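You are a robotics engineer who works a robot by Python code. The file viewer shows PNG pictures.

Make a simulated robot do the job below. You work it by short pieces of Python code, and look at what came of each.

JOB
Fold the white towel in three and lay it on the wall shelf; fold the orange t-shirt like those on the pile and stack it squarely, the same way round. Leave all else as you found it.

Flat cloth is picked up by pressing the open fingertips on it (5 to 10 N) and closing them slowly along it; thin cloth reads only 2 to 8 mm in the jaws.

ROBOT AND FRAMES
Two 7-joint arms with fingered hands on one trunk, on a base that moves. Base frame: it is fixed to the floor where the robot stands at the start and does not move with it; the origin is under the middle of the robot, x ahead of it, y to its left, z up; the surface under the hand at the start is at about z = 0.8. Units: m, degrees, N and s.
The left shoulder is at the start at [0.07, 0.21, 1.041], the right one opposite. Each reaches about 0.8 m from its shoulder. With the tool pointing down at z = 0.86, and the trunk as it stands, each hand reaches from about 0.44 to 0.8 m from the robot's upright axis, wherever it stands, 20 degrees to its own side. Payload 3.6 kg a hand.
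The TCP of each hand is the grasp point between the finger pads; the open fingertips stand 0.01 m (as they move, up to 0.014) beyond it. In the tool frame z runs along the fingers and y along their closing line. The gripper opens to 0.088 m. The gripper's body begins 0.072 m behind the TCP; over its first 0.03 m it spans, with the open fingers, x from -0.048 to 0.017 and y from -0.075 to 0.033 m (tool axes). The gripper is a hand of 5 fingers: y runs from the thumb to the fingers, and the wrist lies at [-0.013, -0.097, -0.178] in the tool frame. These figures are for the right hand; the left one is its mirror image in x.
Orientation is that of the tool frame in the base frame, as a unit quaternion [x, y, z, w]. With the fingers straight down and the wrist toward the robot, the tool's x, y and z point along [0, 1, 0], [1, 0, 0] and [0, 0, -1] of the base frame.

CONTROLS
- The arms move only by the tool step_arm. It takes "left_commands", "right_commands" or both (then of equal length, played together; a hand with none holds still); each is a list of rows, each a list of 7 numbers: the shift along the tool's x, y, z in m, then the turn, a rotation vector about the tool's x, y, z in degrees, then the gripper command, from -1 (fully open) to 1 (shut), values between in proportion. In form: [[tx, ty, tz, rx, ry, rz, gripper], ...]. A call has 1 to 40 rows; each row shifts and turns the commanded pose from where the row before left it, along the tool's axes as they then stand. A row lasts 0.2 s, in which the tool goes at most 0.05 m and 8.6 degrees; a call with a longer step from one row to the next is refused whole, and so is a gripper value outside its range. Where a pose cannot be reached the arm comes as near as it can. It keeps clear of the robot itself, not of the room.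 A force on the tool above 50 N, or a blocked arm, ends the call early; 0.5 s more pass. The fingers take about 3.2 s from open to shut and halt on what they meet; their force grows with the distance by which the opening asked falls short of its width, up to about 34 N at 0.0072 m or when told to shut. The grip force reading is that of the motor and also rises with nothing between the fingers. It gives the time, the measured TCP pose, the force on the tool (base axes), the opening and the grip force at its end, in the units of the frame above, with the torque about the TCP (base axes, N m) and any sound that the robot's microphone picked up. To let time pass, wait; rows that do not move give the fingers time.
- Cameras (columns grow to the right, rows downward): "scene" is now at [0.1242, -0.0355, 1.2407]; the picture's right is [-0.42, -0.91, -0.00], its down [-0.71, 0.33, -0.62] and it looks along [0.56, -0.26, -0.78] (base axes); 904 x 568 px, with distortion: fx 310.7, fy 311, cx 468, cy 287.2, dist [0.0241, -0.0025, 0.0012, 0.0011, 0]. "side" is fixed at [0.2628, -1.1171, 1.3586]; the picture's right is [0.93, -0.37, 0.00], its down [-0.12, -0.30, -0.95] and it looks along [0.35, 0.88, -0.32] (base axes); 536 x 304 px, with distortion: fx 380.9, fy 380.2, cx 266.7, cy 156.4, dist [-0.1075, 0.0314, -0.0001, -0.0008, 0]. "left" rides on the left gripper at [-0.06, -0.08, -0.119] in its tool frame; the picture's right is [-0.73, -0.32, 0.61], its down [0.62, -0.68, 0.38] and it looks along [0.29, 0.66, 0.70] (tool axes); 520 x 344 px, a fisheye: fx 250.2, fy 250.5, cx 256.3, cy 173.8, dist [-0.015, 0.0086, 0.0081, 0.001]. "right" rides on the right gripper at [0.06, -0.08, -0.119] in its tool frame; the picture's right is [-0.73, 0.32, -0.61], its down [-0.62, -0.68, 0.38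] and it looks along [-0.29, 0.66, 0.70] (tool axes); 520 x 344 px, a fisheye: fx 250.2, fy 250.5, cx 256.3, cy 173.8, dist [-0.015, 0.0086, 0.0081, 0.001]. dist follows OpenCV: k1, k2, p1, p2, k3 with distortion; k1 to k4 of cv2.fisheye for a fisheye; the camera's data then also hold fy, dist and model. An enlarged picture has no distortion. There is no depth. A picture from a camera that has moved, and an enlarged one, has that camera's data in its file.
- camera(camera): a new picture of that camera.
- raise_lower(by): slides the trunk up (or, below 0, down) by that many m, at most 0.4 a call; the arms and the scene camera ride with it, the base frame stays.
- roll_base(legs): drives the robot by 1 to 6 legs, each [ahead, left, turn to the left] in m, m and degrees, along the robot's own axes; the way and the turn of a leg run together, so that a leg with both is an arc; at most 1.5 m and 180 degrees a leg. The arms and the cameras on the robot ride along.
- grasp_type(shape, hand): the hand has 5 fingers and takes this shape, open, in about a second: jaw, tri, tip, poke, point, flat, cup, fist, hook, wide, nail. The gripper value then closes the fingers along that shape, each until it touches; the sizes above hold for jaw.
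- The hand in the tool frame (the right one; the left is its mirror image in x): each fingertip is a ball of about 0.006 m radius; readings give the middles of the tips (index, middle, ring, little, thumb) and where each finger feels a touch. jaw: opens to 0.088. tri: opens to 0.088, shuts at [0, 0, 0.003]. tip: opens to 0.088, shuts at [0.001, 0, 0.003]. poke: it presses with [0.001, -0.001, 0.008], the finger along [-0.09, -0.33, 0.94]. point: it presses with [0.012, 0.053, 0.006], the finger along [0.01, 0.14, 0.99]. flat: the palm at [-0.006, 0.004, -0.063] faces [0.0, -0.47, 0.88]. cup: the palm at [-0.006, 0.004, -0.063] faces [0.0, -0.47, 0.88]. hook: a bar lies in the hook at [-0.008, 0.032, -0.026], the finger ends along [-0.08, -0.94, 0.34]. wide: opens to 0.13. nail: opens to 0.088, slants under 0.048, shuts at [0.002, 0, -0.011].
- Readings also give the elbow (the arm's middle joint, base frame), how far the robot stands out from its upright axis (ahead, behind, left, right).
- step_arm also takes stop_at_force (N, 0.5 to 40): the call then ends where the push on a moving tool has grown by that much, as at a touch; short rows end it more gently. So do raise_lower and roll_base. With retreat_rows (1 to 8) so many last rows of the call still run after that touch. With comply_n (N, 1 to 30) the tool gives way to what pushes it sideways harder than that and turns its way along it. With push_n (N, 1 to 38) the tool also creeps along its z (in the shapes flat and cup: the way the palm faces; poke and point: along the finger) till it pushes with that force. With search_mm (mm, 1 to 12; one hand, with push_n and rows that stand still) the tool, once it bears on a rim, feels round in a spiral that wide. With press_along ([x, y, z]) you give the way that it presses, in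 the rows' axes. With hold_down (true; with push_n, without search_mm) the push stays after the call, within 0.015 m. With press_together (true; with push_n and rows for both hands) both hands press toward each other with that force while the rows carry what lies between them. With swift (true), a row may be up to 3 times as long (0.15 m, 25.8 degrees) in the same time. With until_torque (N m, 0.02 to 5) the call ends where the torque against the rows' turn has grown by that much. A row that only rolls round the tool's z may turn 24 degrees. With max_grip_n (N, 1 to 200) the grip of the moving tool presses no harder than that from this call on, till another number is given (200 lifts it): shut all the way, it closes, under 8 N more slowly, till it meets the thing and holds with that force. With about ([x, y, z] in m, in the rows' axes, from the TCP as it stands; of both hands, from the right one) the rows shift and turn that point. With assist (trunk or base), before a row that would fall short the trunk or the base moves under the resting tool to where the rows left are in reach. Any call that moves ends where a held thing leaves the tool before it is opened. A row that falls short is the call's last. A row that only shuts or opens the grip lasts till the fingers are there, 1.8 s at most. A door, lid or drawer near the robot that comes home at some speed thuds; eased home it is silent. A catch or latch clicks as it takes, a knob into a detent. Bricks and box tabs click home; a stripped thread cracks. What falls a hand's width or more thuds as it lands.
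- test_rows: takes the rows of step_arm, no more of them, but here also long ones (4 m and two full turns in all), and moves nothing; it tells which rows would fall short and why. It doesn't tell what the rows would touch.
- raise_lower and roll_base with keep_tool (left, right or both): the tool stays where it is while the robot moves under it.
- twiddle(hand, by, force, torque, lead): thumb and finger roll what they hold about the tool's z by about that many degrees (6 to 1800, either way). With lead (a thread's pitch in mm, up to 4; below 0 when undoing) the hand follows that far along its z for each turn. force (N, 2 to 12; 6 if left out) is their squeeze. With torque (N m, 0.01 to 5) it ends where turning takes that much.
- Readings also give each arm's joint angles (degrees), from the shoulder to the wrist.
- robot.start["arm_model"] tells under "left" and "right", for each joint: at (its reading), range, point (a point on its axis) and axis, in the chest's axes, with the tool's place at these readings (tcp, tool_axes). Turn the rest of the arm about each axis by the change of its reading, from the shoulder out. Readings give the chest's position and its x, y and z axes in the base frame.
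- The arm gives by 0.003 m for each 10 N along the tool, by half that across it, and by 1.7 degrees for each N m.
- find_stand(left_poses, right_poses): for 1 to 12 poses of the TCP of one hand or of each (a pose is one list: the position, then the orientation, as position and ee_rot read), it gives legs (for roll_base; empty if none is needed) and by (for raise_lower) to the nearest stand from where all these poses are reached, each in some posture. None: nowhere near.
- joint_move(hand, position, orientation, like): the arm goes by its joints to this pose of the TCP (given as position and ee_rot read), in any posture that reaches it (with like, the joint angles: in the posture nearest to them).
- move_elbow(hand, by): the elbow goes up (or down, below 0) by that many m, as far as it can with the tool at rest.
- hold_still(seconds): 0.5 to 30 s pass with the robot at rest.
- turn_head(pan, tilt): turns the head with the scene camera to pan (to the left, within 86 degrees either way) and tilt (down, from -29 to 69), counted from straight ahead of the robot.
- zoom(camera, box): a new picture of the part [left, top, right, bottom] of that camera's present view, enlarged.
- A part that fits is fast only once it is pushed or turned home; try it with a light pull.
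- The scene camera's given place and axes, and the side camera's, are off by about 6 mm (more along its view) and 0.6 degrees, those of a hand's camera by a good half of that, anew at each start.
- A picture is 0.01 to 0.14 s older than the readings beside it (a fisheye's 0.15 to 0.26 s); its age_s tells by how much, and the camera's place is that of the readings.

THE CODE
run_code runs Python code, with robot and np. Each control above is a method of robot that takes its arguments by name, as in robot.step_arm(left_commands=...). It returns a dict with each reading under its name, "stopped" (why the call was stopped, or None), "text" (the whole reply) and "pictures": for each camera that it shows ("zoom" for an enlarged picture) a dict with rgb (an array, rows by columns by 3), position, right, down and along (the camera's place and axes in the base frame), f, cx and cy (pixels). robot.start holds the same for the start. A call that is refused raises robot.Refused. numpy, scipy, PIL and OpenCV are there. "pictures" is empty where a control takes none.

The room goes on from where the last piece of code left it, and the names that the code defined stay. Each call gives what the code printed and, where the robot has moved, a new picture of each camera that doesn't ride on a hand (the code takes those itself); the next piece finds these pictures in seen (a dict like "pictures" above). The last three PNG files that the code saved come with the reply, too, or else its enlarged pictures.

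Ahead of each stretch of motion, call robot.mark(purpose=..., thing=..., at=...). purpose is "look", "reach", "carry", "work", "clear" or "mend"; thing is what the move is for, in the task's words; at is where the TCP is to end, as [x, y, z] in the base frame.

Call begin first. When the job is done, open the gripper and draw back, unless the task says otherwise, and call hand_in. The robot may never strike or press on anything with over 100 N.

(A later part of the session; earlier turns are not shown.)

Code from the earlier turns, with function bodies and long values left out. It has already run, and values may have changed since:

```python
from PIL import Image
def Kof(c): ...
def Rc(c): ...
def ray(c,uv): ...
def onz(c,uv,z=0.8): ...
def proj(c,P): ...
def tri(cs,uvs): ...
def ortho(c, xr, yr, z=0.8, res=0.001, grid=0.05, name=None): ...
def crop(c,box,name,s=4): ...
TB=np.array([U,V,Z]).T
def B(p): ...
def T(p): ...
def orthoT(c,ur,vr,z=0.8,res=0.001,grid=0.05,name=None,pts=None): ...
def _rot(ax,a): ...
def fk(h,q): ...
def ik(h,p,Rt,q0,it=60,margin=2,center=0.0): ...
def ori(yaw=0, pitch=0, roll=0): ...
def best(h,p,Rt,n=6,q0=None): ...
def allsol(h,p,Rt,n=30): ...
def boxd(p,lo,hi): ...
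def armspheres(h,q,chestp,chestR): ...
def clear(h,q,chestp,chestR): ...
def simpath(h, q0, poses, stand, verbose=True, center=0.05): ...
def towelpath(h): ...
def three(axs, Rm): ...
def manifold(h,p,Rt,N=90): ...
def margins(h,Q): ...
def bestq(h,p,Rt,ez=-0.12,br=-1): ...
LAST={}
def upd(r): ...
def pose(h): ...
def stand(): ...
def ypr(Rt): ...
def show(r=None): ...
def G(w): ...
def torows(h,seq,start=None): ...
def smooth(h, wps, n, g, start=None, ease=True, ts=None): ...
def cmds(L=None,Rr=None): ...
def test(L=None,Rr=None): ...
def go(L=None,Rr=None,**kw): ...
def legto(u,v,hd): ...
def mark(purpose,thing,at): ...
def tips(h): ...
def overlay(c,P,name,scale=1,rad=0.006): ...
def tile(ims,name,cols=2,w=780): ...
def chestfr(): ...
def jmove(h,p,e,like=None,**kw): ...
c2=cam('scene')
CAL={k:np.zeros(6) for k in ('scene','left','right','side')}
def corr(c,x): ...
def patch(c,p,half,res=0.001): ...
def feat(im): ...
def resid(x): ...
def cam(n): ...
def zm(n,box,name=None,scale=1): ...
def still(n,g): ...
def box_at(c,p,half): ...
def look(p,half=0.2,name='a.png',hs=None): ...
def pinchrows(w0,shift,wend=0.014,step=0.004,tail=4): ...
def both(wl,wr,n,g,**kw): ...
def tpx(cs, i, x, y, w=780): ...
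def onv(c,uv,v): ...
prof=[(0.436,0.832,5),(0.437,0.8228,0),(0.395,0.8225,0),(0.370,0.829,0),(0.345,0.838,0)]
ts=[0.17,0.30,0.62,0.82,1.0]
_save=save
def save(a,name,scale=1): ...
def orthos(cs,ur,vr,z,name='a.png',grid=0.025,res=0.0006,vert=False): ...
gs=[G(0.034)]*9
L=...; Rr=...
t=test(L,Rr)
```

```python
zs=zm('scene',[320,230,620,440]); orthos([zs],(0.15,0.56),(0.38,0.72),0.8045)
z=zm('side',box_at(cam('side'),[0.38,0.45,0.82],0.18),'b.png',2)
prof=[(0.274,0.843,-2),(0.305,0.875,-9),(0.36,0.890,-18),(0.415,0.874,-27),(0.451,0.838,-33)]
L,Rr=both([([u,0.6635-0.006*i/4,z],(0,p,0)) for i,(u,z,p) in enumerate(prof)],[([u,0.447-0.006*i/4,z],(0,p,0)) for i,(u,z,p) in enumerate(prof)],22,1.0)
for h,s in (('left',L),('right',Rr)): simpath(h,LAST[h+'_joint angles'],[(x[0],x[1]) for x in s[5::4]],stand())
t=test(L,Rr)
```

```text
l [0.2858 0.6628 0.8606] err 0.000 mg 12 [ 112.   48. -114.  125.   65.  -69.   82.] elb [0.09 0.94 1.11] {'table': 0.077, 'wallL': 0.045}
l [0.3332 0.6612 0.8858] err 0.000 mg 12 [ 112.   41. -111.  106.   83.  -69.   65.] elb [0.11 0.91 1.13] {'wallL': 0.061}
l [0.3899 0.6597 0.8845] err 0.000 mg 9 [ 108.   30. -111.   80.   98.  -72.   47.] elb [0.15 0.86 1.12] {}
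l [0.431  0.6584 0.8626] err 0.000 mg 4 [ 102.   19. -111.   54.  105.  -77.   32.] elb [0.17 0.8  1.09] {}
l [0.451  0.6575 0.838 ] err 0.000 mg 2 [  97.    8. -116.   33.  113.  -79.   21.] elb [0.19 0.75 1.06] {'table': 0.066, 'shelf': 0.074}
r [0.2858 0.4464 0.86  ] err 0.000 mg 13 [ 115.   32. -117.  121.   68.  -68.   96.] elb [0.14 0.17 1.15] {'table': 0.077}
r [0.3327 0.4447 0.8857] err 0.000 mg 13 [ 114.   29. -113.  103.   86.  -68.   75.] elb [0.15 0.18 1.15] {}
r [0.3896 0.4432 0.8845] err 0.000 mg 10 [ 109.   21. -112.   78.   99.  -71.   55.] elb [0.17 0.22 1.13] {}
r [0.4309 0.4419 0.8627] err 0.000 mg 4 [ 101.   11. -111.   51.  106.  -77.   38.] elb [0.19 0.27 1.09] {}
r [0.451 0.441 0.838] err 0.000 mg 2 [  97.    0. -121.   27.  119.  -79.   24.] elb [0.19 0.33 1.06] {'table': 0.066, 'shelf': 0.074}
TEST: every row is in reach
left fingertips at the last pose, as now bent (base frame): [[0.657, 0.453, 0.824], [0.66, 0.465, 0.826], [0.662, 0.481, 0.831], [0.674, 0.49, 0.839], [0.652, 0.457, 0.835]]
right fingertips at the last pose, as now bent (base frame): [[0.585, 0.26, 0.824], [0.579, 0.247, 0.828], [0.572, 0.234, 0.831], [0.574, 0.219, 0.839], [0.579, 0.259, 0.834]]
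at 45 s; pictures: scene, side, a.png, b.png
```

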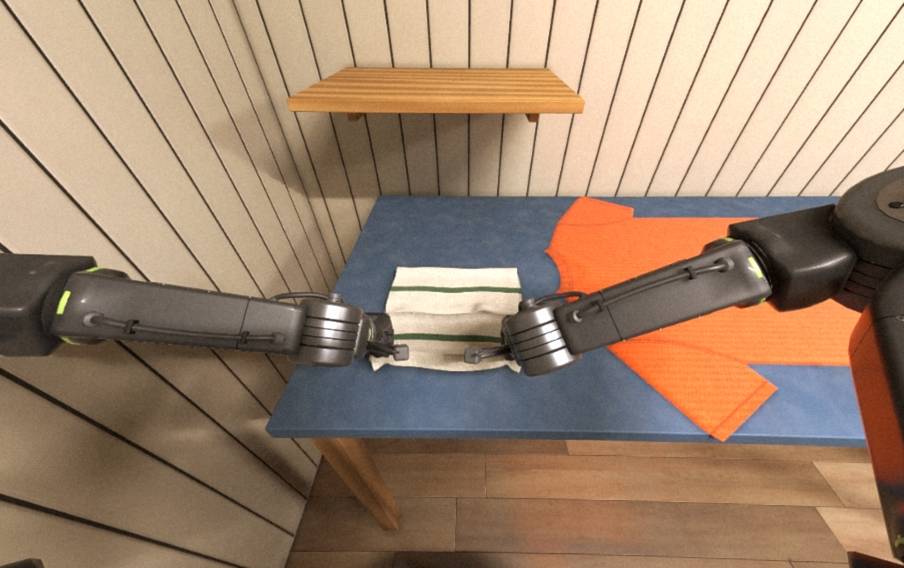

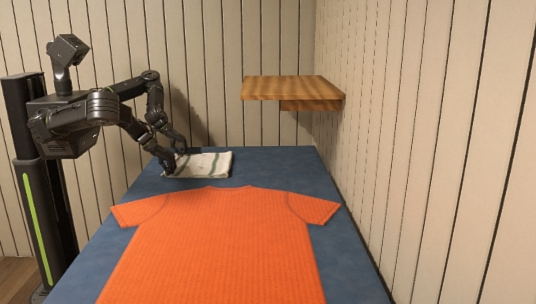

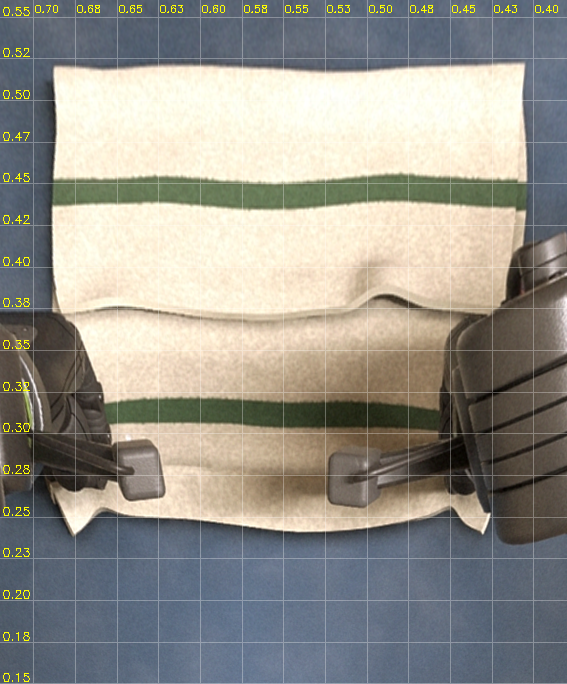

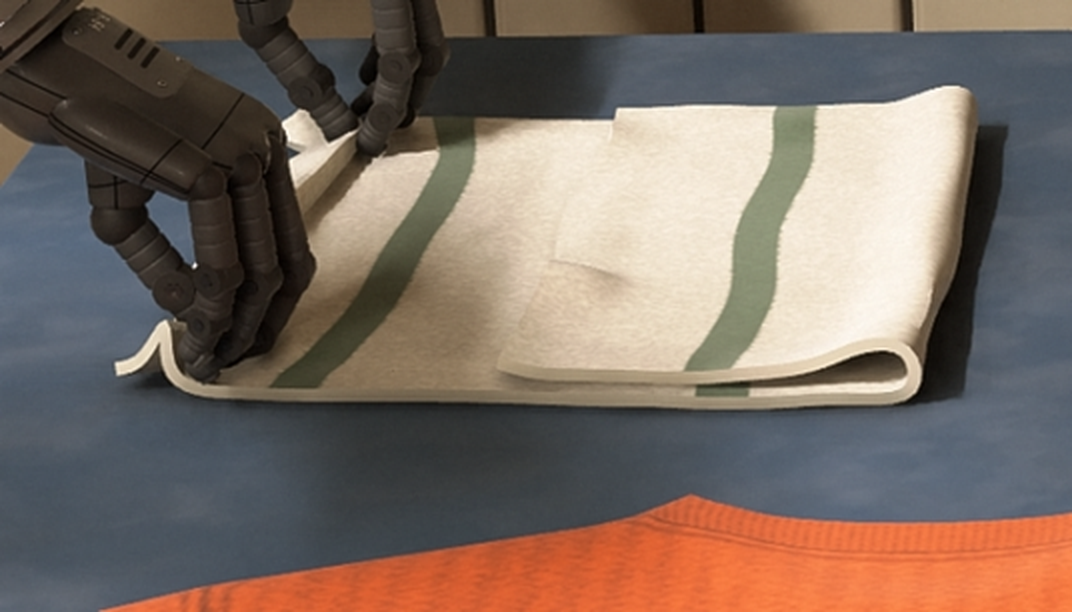

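```python
prof=[(0.274,0.845,-2),(0.304,0.877,-9),(0.358,0.892,-17),(0.412,0.877,-25),(0.447,0.841,-30)]
L,Rr=both([([u,0.6635-0.006*i/4,z],(0,p,0)) for i,(u,z,p) in enumerate(prof)],[([u,0.447-0.006*i/4,z],(0,p,0)) for i,(u,z,p) in enumerate(prof)],22,1.0)
mark('work','the white towel',[0.447,0.441,0.838])
go(L,Rr); cs=look([0.44,0.50,0.82],0.2,hs=0.15)
```

```text
| left joints allow a turn about the tool's z of: [30.0, -30.0]
  | right joints allow a turn about the tool's z of: [20.0, -40.0]
l [0.4485 0.6568 0.8369] ypr [ -0.  -30.1  -0.2] F [-0.4  0.1 -0.2] w 0.0048 gf 33.2 q [  98   16 -110   47  105  -76   29] elb [0.18 0.78 1.07]
r [0.4482 0.441  0.8365] ypr [  0.1 -30.3   0.1] F [-0.3 -0.   0.6] w 0.0 gf 33.8 q [  98    7 -113   43  108  -76   34] elb [0.19 0.29 1.07]
stand [-0.183  0.511  0.8    1.041] t 50.1
at 50 s; pictures: scene, side, a.png
```

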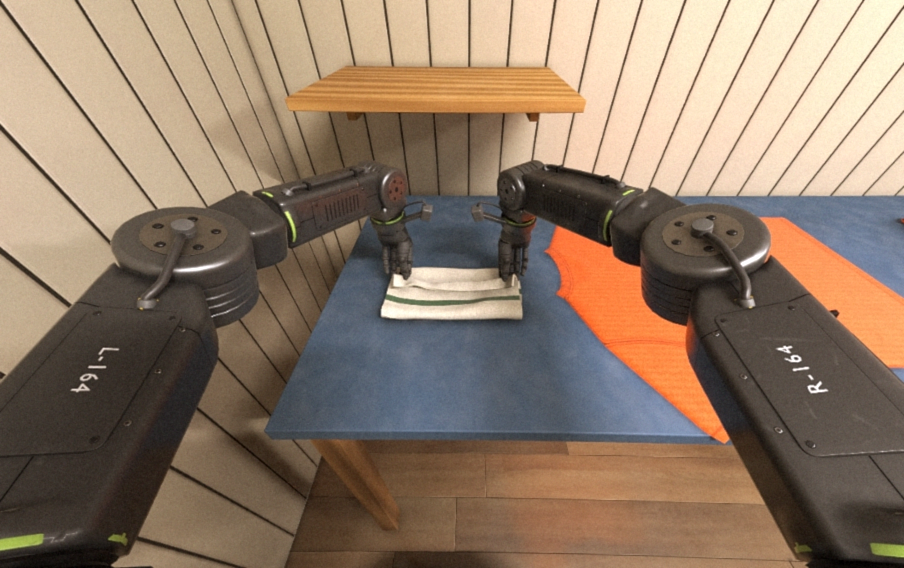

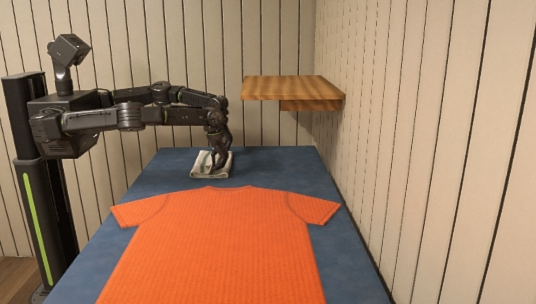

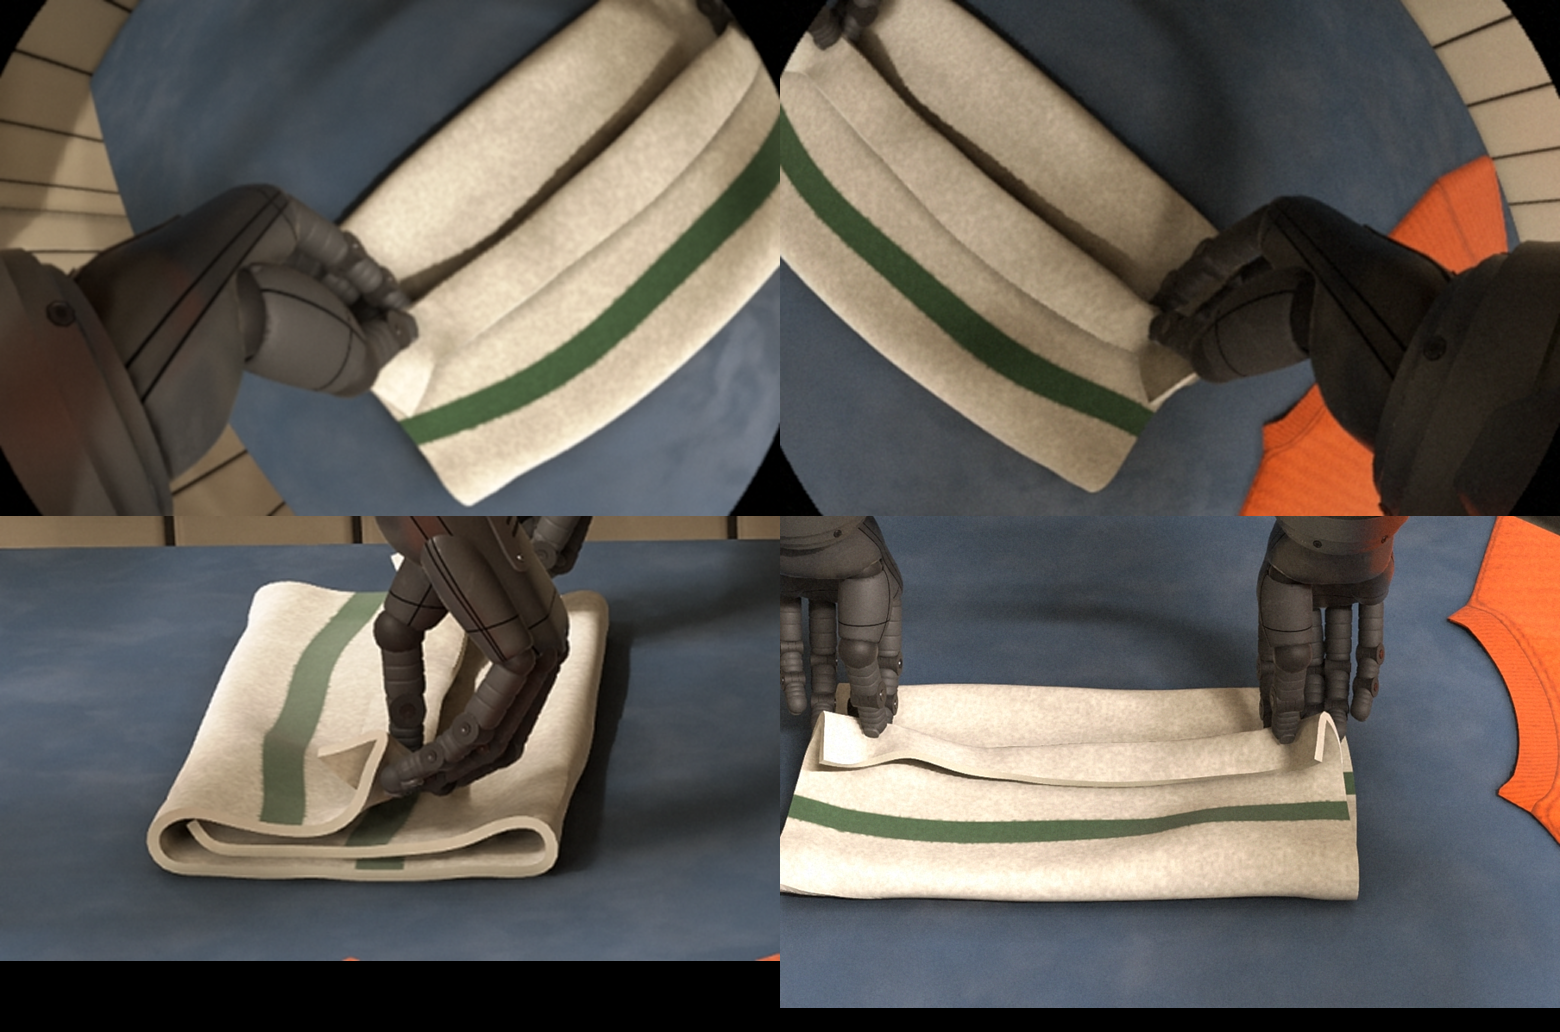

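```python
def bytip(uv_tip,z,p,w,which,v):
    # TCP pose from the place of the thumb tip (which=-1) or the finger tips (+1)
    Rt=ori(0,p,0); return np.array([uv_tip,v,z])-Rt@np.array([0,which*(w/2+0.006),0.002]),Rt,G(w)
tab=[(0.449,0.837,-27,0.013),(0.450,0.837,-21,0.018),(0.451,0.836,-15,0.024),(0.452,0.835,-9,0.030),(0.454,0.833,-5,0.036),(0.457,0.832,-2,0.042),(0.461,0.831,0,0.048),(0.466,0.831,0,0.054),(0.471,0.832,0,0.06),(0.476,0.833,0,0.06)]
L=[bytip(u,z,p,w,-1,0.657) for u,z,p,w in tab]; Rr=[bytip(u,z,p,w,-1,0.441) for u,z,p,w in tab]
mark('work','the white towel',Rr[-1][0])
t=test(L,Rr)
if 'every row is in reach' in t['text']:
    go(L,Rr); cs=look([0.45,0.50,0.82],0.2,hs=0.15)
```

```text
TEST: every row is in reach
left fingertips at the last pose, as now bent (base frame): [[0.717, 0.431, 0.831], [0.718, 0.443, 0.832], [0.718, 0.46, 0.835], [0.725, 0.471, 0.845], [0.707, 0.435, 0.836]]
right fingertips at the last pose, as now bent (base frame): [[0.646, 0.237, 0.831], [0.633, 0.223, 0.833], [0.626, 0.214, 0.835], [0.623, 0.202, 0.845], [0.635, 0.238, 0.836]]
  | left joints allow a turn about the tool's z of: [60.0, -60.0]
  | right joints allow a turn about the tool's z of: [50.0, -60.0]
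l [0.5112 0.6576 0.8351] ypr [ 0.2 -0.4  0.3] F [-0.2 -0.2  0. ] w 0.0604 gf 0.0 q [ 103   22 -120   66   82  -46   53] elb [0.17 0.82 1.09]
r [0.5116 0.4412 0.835 ] ypr [-0.1 -0.2 -0.1] F [-0.  -0.2 -0.5] w 0.0612 gf 0.0 q [ 104   13 -123   63   84  -47   60] elb [0.19 0.26 1.1 ]
stand [-0.183  0.511  0.8    1.04 ] t 52.8
at 53 s; pictures: scene, side, a.png
```

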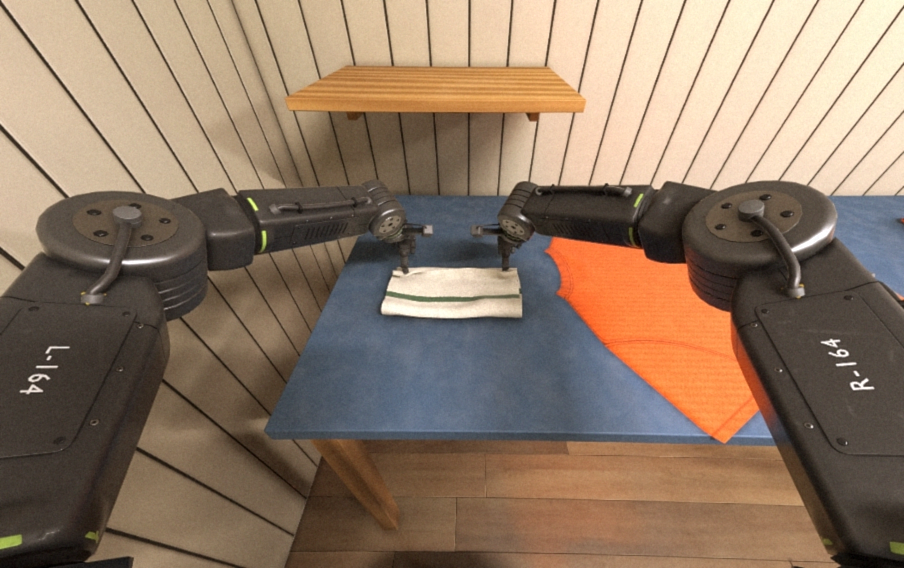

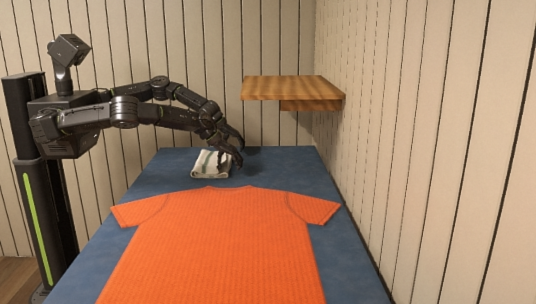

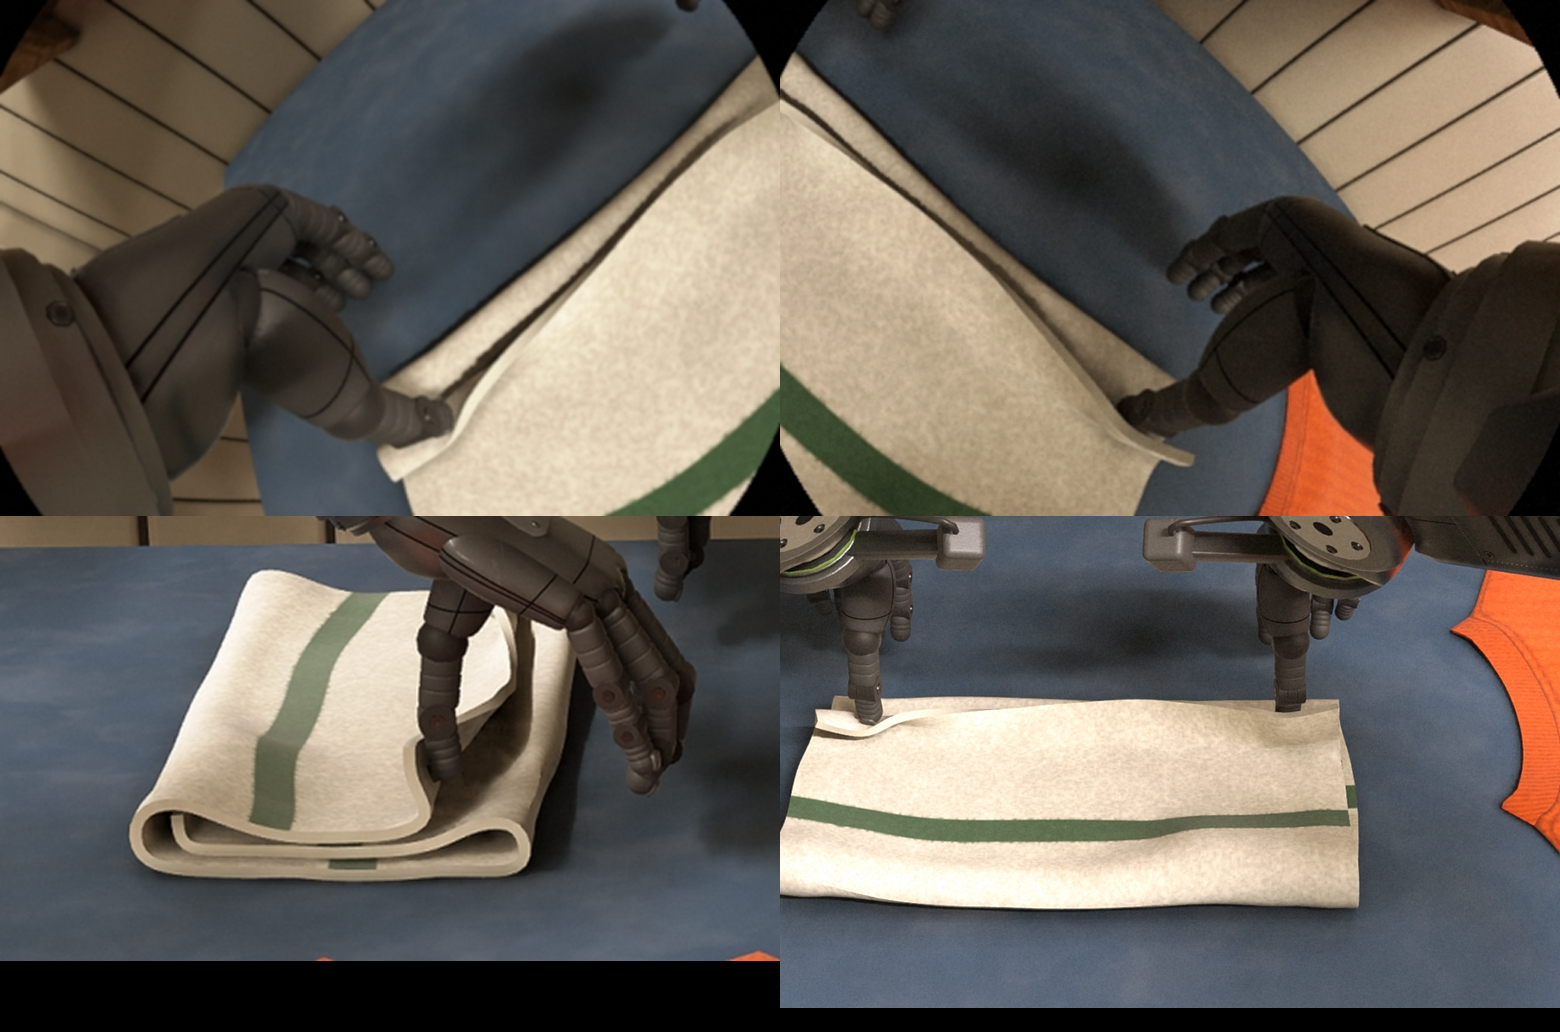

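```python
mark('reach','the folded white towel',[0.365,0.447,0.816])
prof=[(0.527,0.852,0),(0.515,0.877,1),(0.44,0.882,5),(0.37,0.862,10)]
L,Rr=both([([u,0.656,z],(0,p,0)) for u,z,p in prof],[([u,0.445,z],(0,p,0)) for u,z,p in prof],16,G(0.056))
t=test(L,Rr)
if 'every row is in reach' in t['text']:
    go(L,Rr); cs=look([0.43,0.50,0.82],0.2,hs=0.15)
print('leg foot',T(onz(corr(c2,CAL['scene']),[(378,551),(396,556),(396,543)],0)))
```

```text
TEST: every row is in reach
left fingertips at the last pose, as now bent (base frame): [[0.606, 0.47, 0.865], [0.611, 0.483, 0.865], [0.616, 0.497, 0.868], [0.62, 0.509, 0.879], [0.541, 0.5, 0.852]]
right fingertips at the last pose, as now bent (base frame): [[0.536, 0.281, 0.864], [0.532, 0.268, 0.865], [0.526, 0.255, 0.867], [0.521, 0.243, 0.879], [0.467, 0.301, 0.852]]
  | left joints allow a turn about the tool's z of: [40.0, -100.0]
  | right joints allow a turn about the tool's z of: [90.0, -50.0]
l [0.3696 0.6564 0.8616] ypr [-0.1  9.9  0.2] F [ 0.3  0.3 -0.8] w 0.0562 gf 0.1 q [ 116   40 -125  116   48  -58   93] elb [0.11 0.91 1.13]
r [0.3698 0.4448 0.8618] ypr [ 0.1 10.2 -0.1] F [ 0.9 -0.6  0. ] w 0.056 gf 0.1 q [ 115   28 -124  113   50  -62  102] elb [0.15 0.18 1.15]
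stand [-0.184  0.511  0.8    1.04 ] t 56.5
leg foot [[0.1772 0.793  0.    ]
 [0.1662 0.735  0.    ]
 [0.1966 0.7408 0.    ]]
at 57 s; pictures: scene, side, a.png
```

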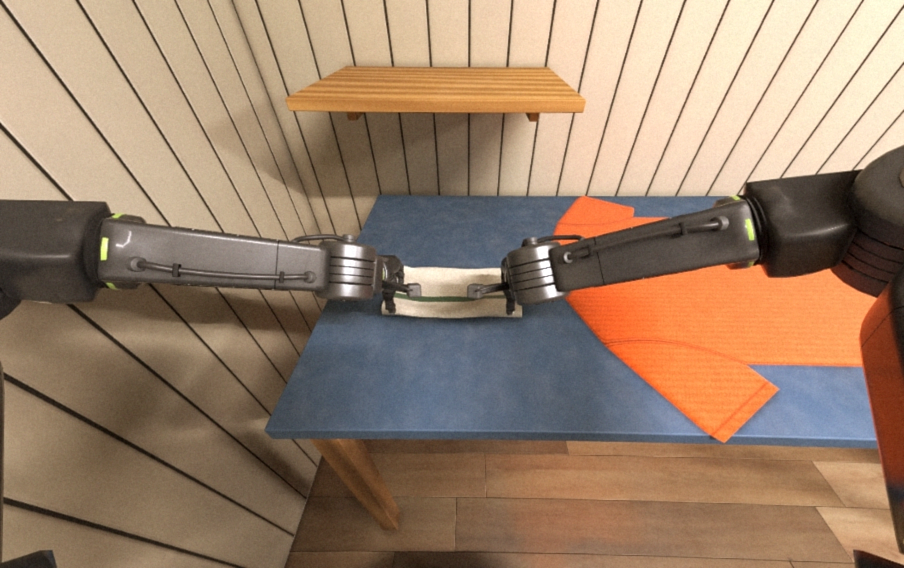

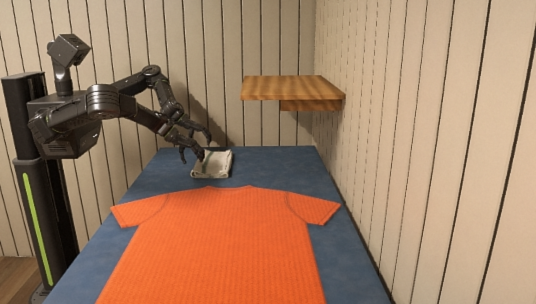

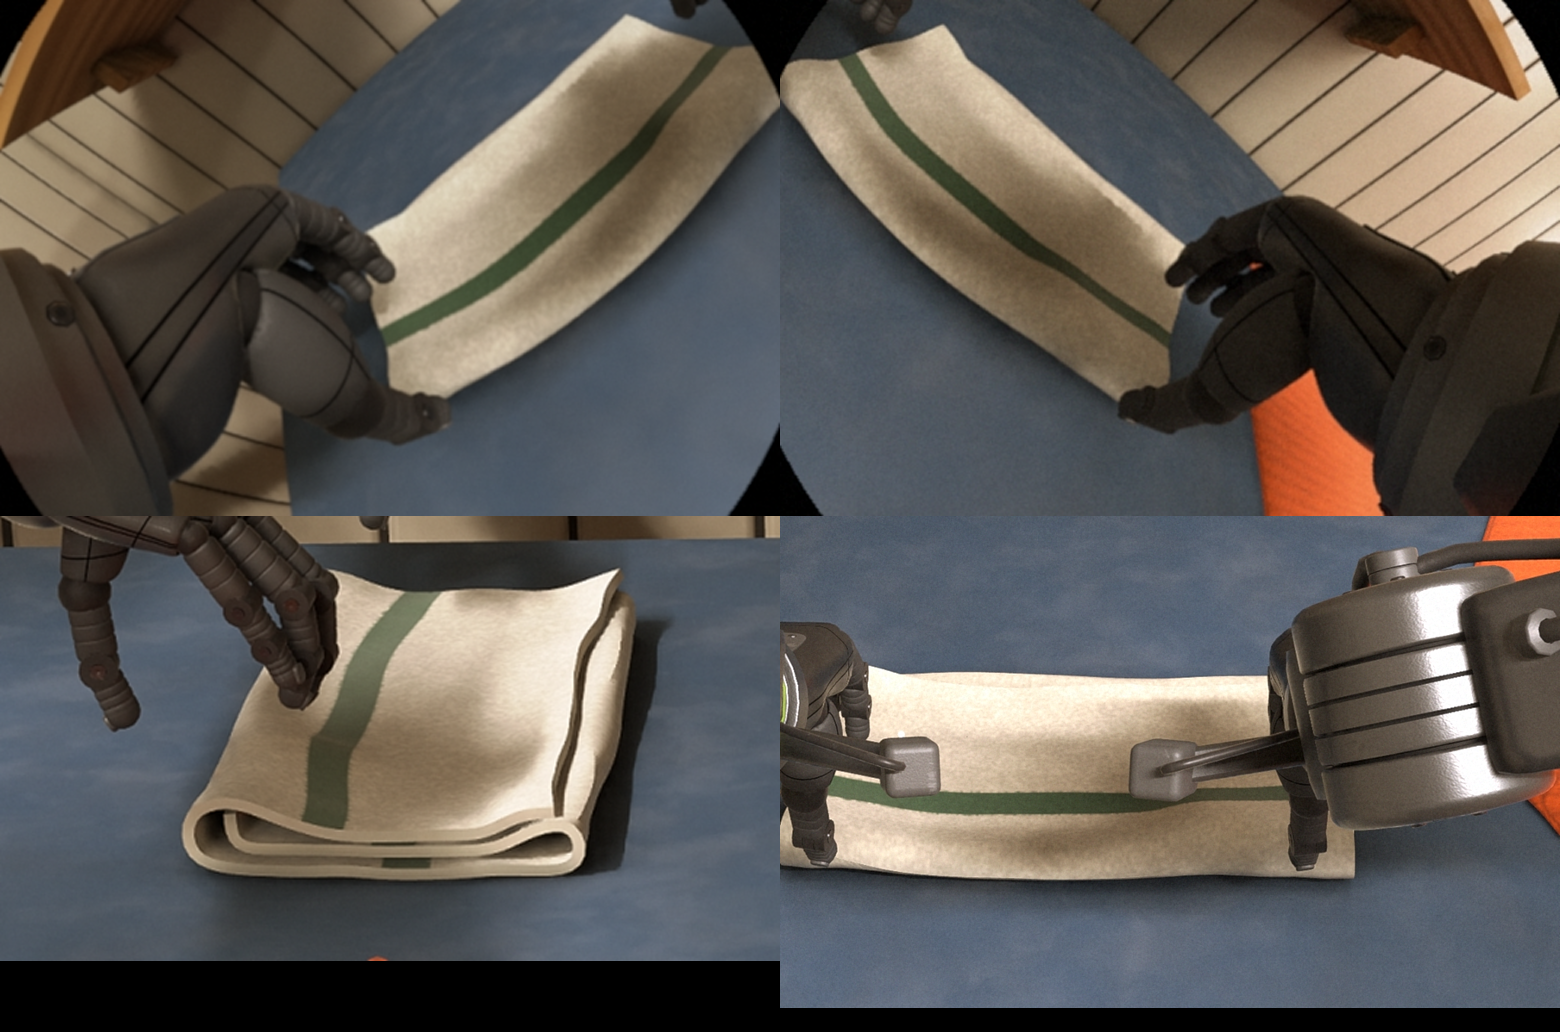

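```python
print('right end',onv(cs[2],[tpx(cs,2,*p) for p in [(182,835),(215,797),(226,820),(300,822),(300,875),(585,845),(552,808),(545,820)]],0.412))
orthos([zm('scene',[320,230,620,440]),cam('left'),cam('right')],(0.28,0.56),(0.38,0.72),0.818)
zsh=zm('scene',[270,30,600,150],'b.png')
zsd=zm('side',[225,60,365,140],'c.png',2)
```

```text
right end [[0.3641 0.412  0.8159]
 [0.377  0.412  0.8305]
 [0.3804 0.412  0.8215]
 [0.407  0.412  0.8204]
 [0.4058 0.412  0.7997]
 [0.5098 0.412  0.8102]
 [0.4984 0.412  0.8248]
 [0.4957 0.412  0.8202]]
at 57 s; pictures: a.png, b.png, c.png
```

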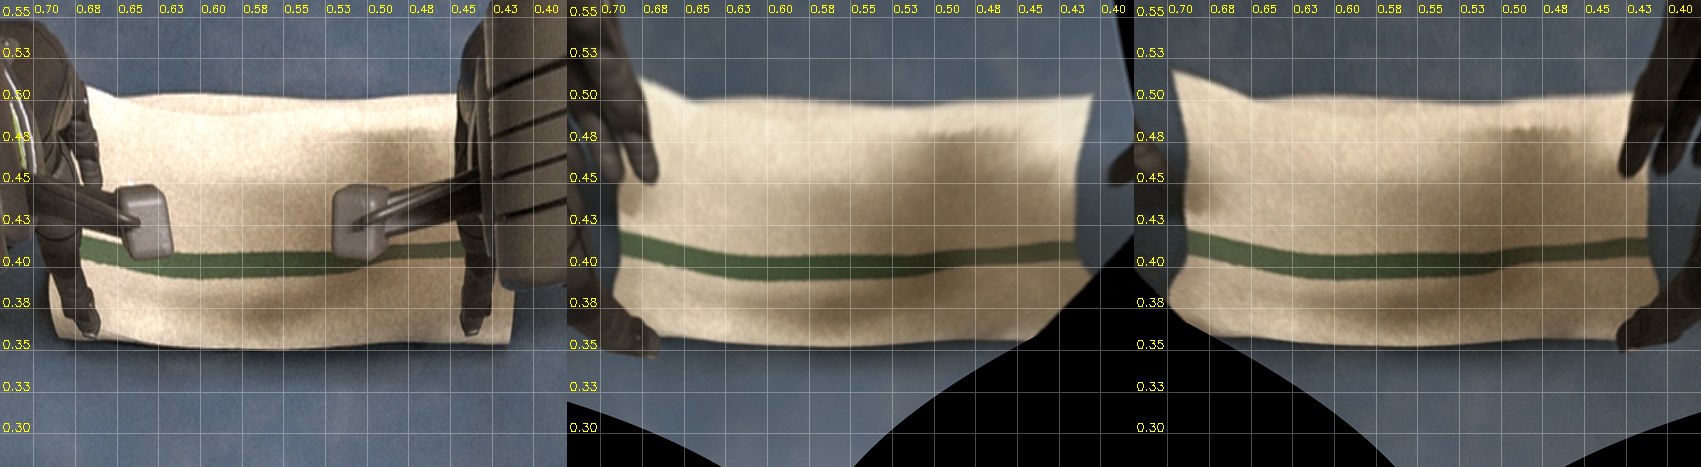

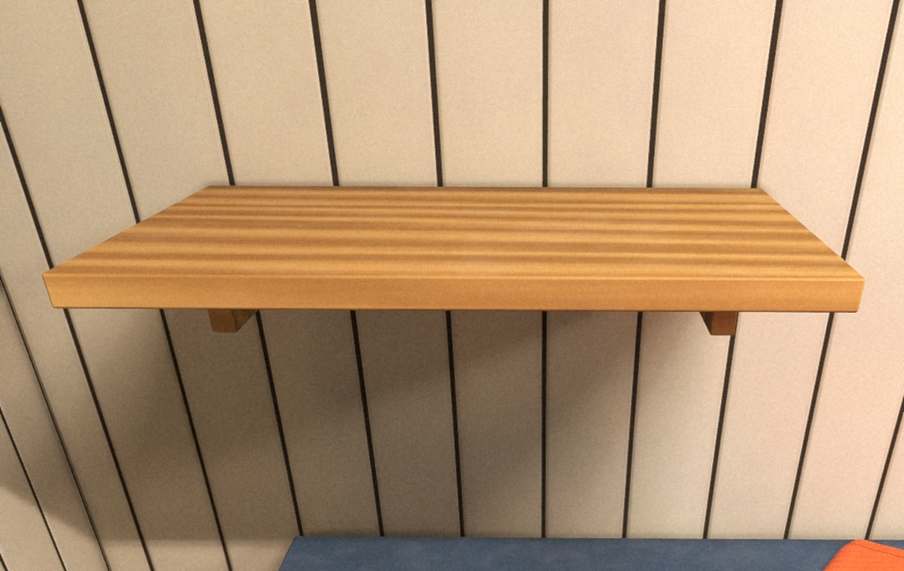

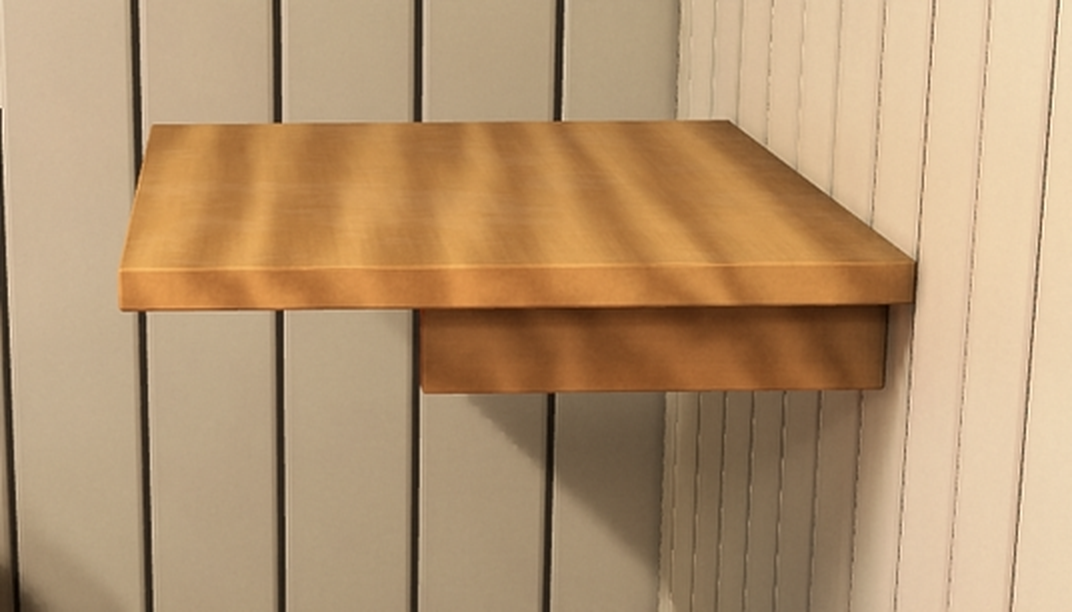

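```python
print('shelf FR',tri([zsh,zsd],[(864,279),(119/2,268/2)])[0]@TB,'BR',tri([zsh,zsd],[(761,188),(916/2,262/2)])[0]@TB,'FL',tri([zsh,zsd],[(43,274),(152/2,125/2)])[0]@TB,'BL',tri([zsh,zsd],[(207,186),(728/2,120/2)])[0]@TB)
vl,vr=0.651,0.449
def tp(u,z,p,w,which,v):
    P,Rt,g=bytip(u,z,p,w,which,v); return (P,(0,p,0))
mark('reach','the folded white towel',[0.369,vr,0.816])
L,Rr=both([tp(0.402,0.840,9,0.056,1,vl),tp(0.402,0.819,9,0.056,1,vl)],[tp(0.402,0.840,9,0.056,1,vr),tp(0.402,0.819,9,0.056,1,vr)],9,G(0.056))
t=test(L,Rr)
if 'every row is in reach' in t['text']:
    go(L,Rr,stop_at_force=10); cs=look([0.40,0.48,0.82],0.2,hs=0.12)
```

```text
shelf FR [0.5694 0.3199 1.1383] BR [0.9288 0.3229 1.1378] FL [0.5671 0.8382 1.1386] BL [0.9257 0.8434 1.1381]
TEST: every row is in reach
left fingertips at the last pose, as now bent (base frame): [[0.601, 0.466, 0.818], [0.606, 0.479, 0.818], [0.611, 0.492, 0.821], [0.614, 0.504, 0.831], [0.54, 0.494, 0.807]]
right fingertips at the last pose, as now bent (base frame): [[0.534, 0.286, 0.817], [0.53, 0.273, 0.818], [0.525, 0.26, 0.82], [0.52, 0.248, 0.832], [0.47, 0.305, 0.807]]
  | left joints allow a turn about the tool's z of: [40.0, -110.0]
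  | right joints allow a turn about the tool's z of: [100.0, -50.0]
l [0.3684 0.6511 0.8164] ypr [-0.   9.3 -0.3] F [-0.7 -0.2  0.4] w 0.0564 gf 0.1 q [ 109   39 -126  115   41  -57   98] elb [0.12 0.9  1.11]
r [0.368  0.449  0.8161] ypr [ 0.1  8.9 -0.2] F [ 0.2 -0.8  0.8] w 0.0562 gf 0.0 q [ 109   26 -124  111   45  -62  106] elb [0.16 0.19 1.12]
stand [-0.184  0.511  0.8    1.041] t 59.2
at 59 s; pictures: scene, side, a.png
```

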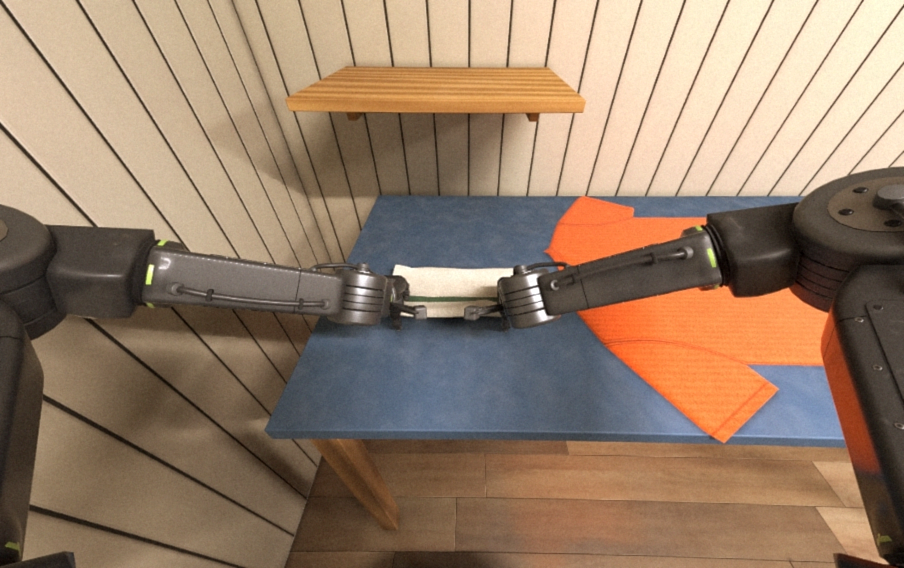

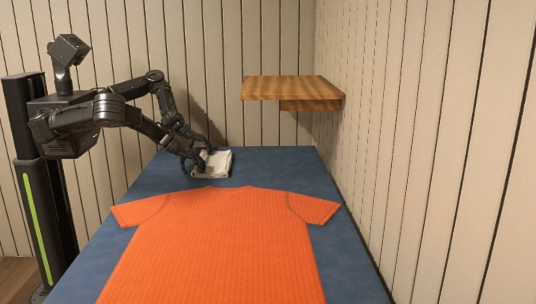

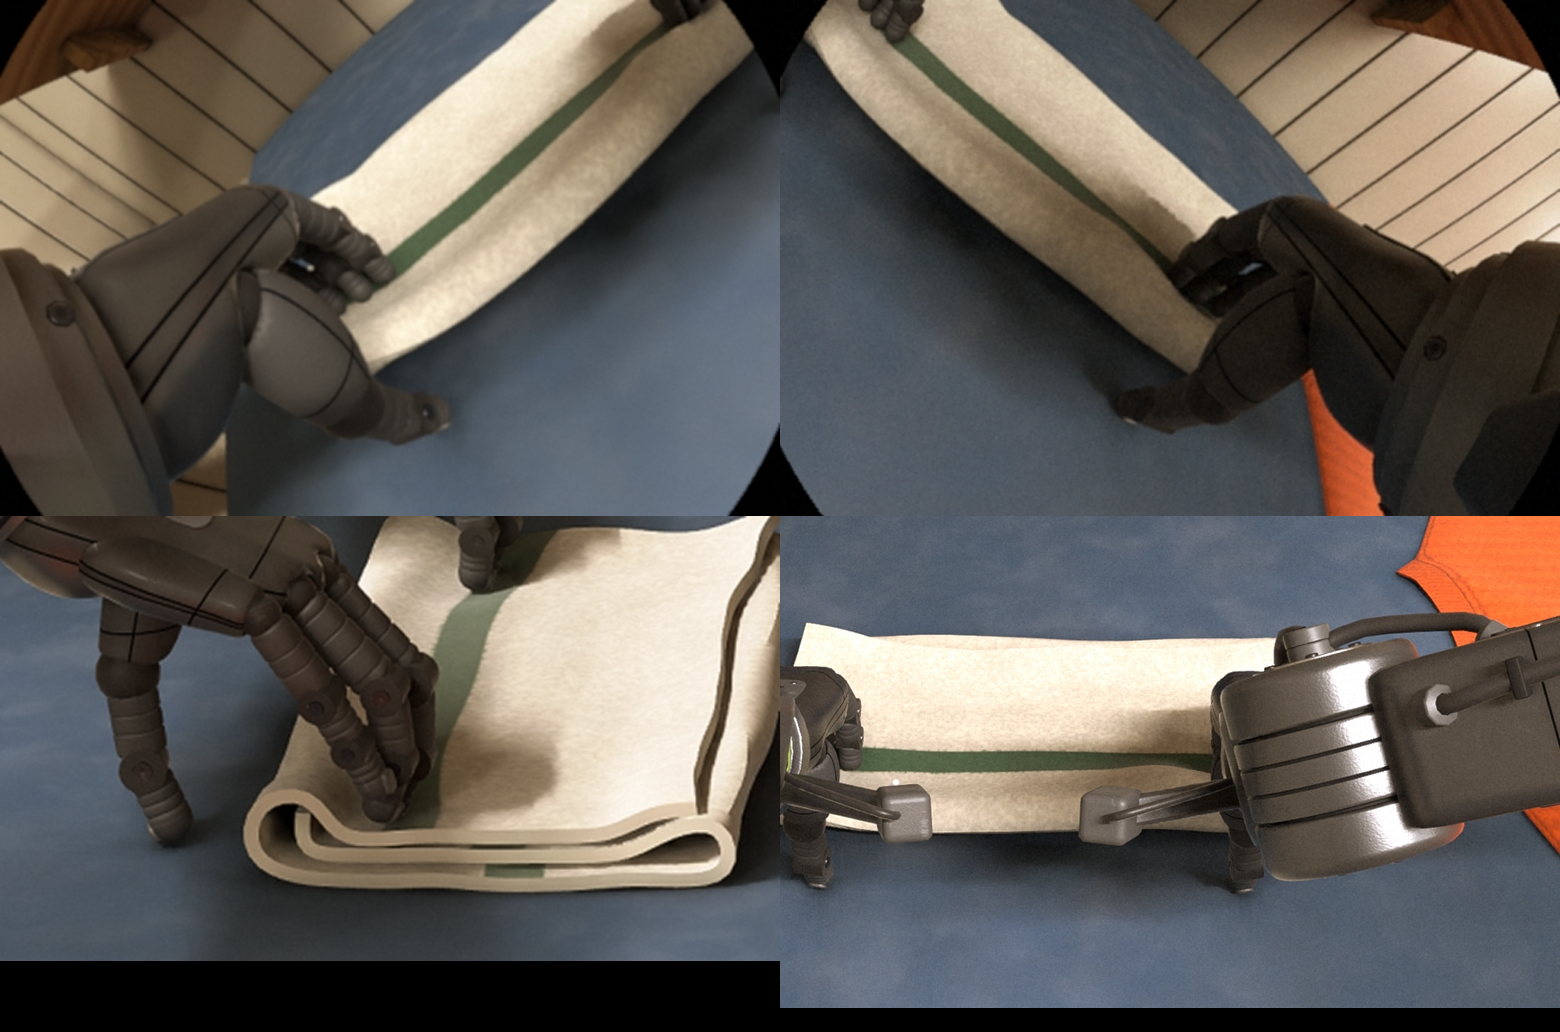

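```python
tab=[(0.056,8.5),(0.052,9),(0.048,9.5),(0.044,10),(0.040,10.8),(0.036,11.8),(0.032,13),(0.028,14.5),(0.024,16),(0.020,17.5),(0.016,18.5)]
def scoop(v):
    s=[bytip(0.402,0.8178,p,w,1,v) for w,p in tab]
    return s+[(s[-1][0],s[-1][1],1.0)]*4
L,Rr=scoop(vl),scoop(vr)
mark('reach','the folded white towel',Rr[-1][0])
go(L,Rr,max_grip_n=18); print(LAST['left_fingertips'],LAST['right_fingertips']); cs=look([0.41,0.48,0.82],0.2,hs=0.12)
```

```text
| left_mean force: [-1.45, -0.66, 3.47]
  | right_mean force: [-0.83, 1.0, 4.24]
  | left joints allow a turn about the tool's z of: [50.0, -110.0]
  | right joints allow a turn about the tool's z of: [110.0, -60.0]
l [0.3871 0.6505 0.816 ] ypr [-0.3 18.6  0.3] F [-1.4 -1.2  3.6] w 0.0104 gf 18.0 q [ 104   39 -124  115   26  -61  104] elb [0.13 0.9  1.09]
r [0.3875 0.449  0.8168] ypr [-0.  18.5  0.2] F [-1.   0.7  4.4] w 0.0126 gf 17.5 q [ 107   25 -126  111   31  -65  113] elb [0.17 0.2  1.11]
stand [-0.185  0.511  0.8    1.041] t 63.3
[[-0.0049, 0.0126, 0.004], [0.0092, 0.0109, 0.0032], [0.0231, 0.0084, 0.0012], [0.0359, 0.0081, -0.0094], [-0.0016, -0.0044, -0.0003]] [[0.0048, 0.0131, 0.0029], [-0.0098, 0.0127, 0.0036], [-0.0241, 0.009, 0.0005], [-0.0362, 0.009, -0.0092], [0.0018, -0.0034, -0.0006]]
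at 63 s; pictures: scene, side, a.png
```

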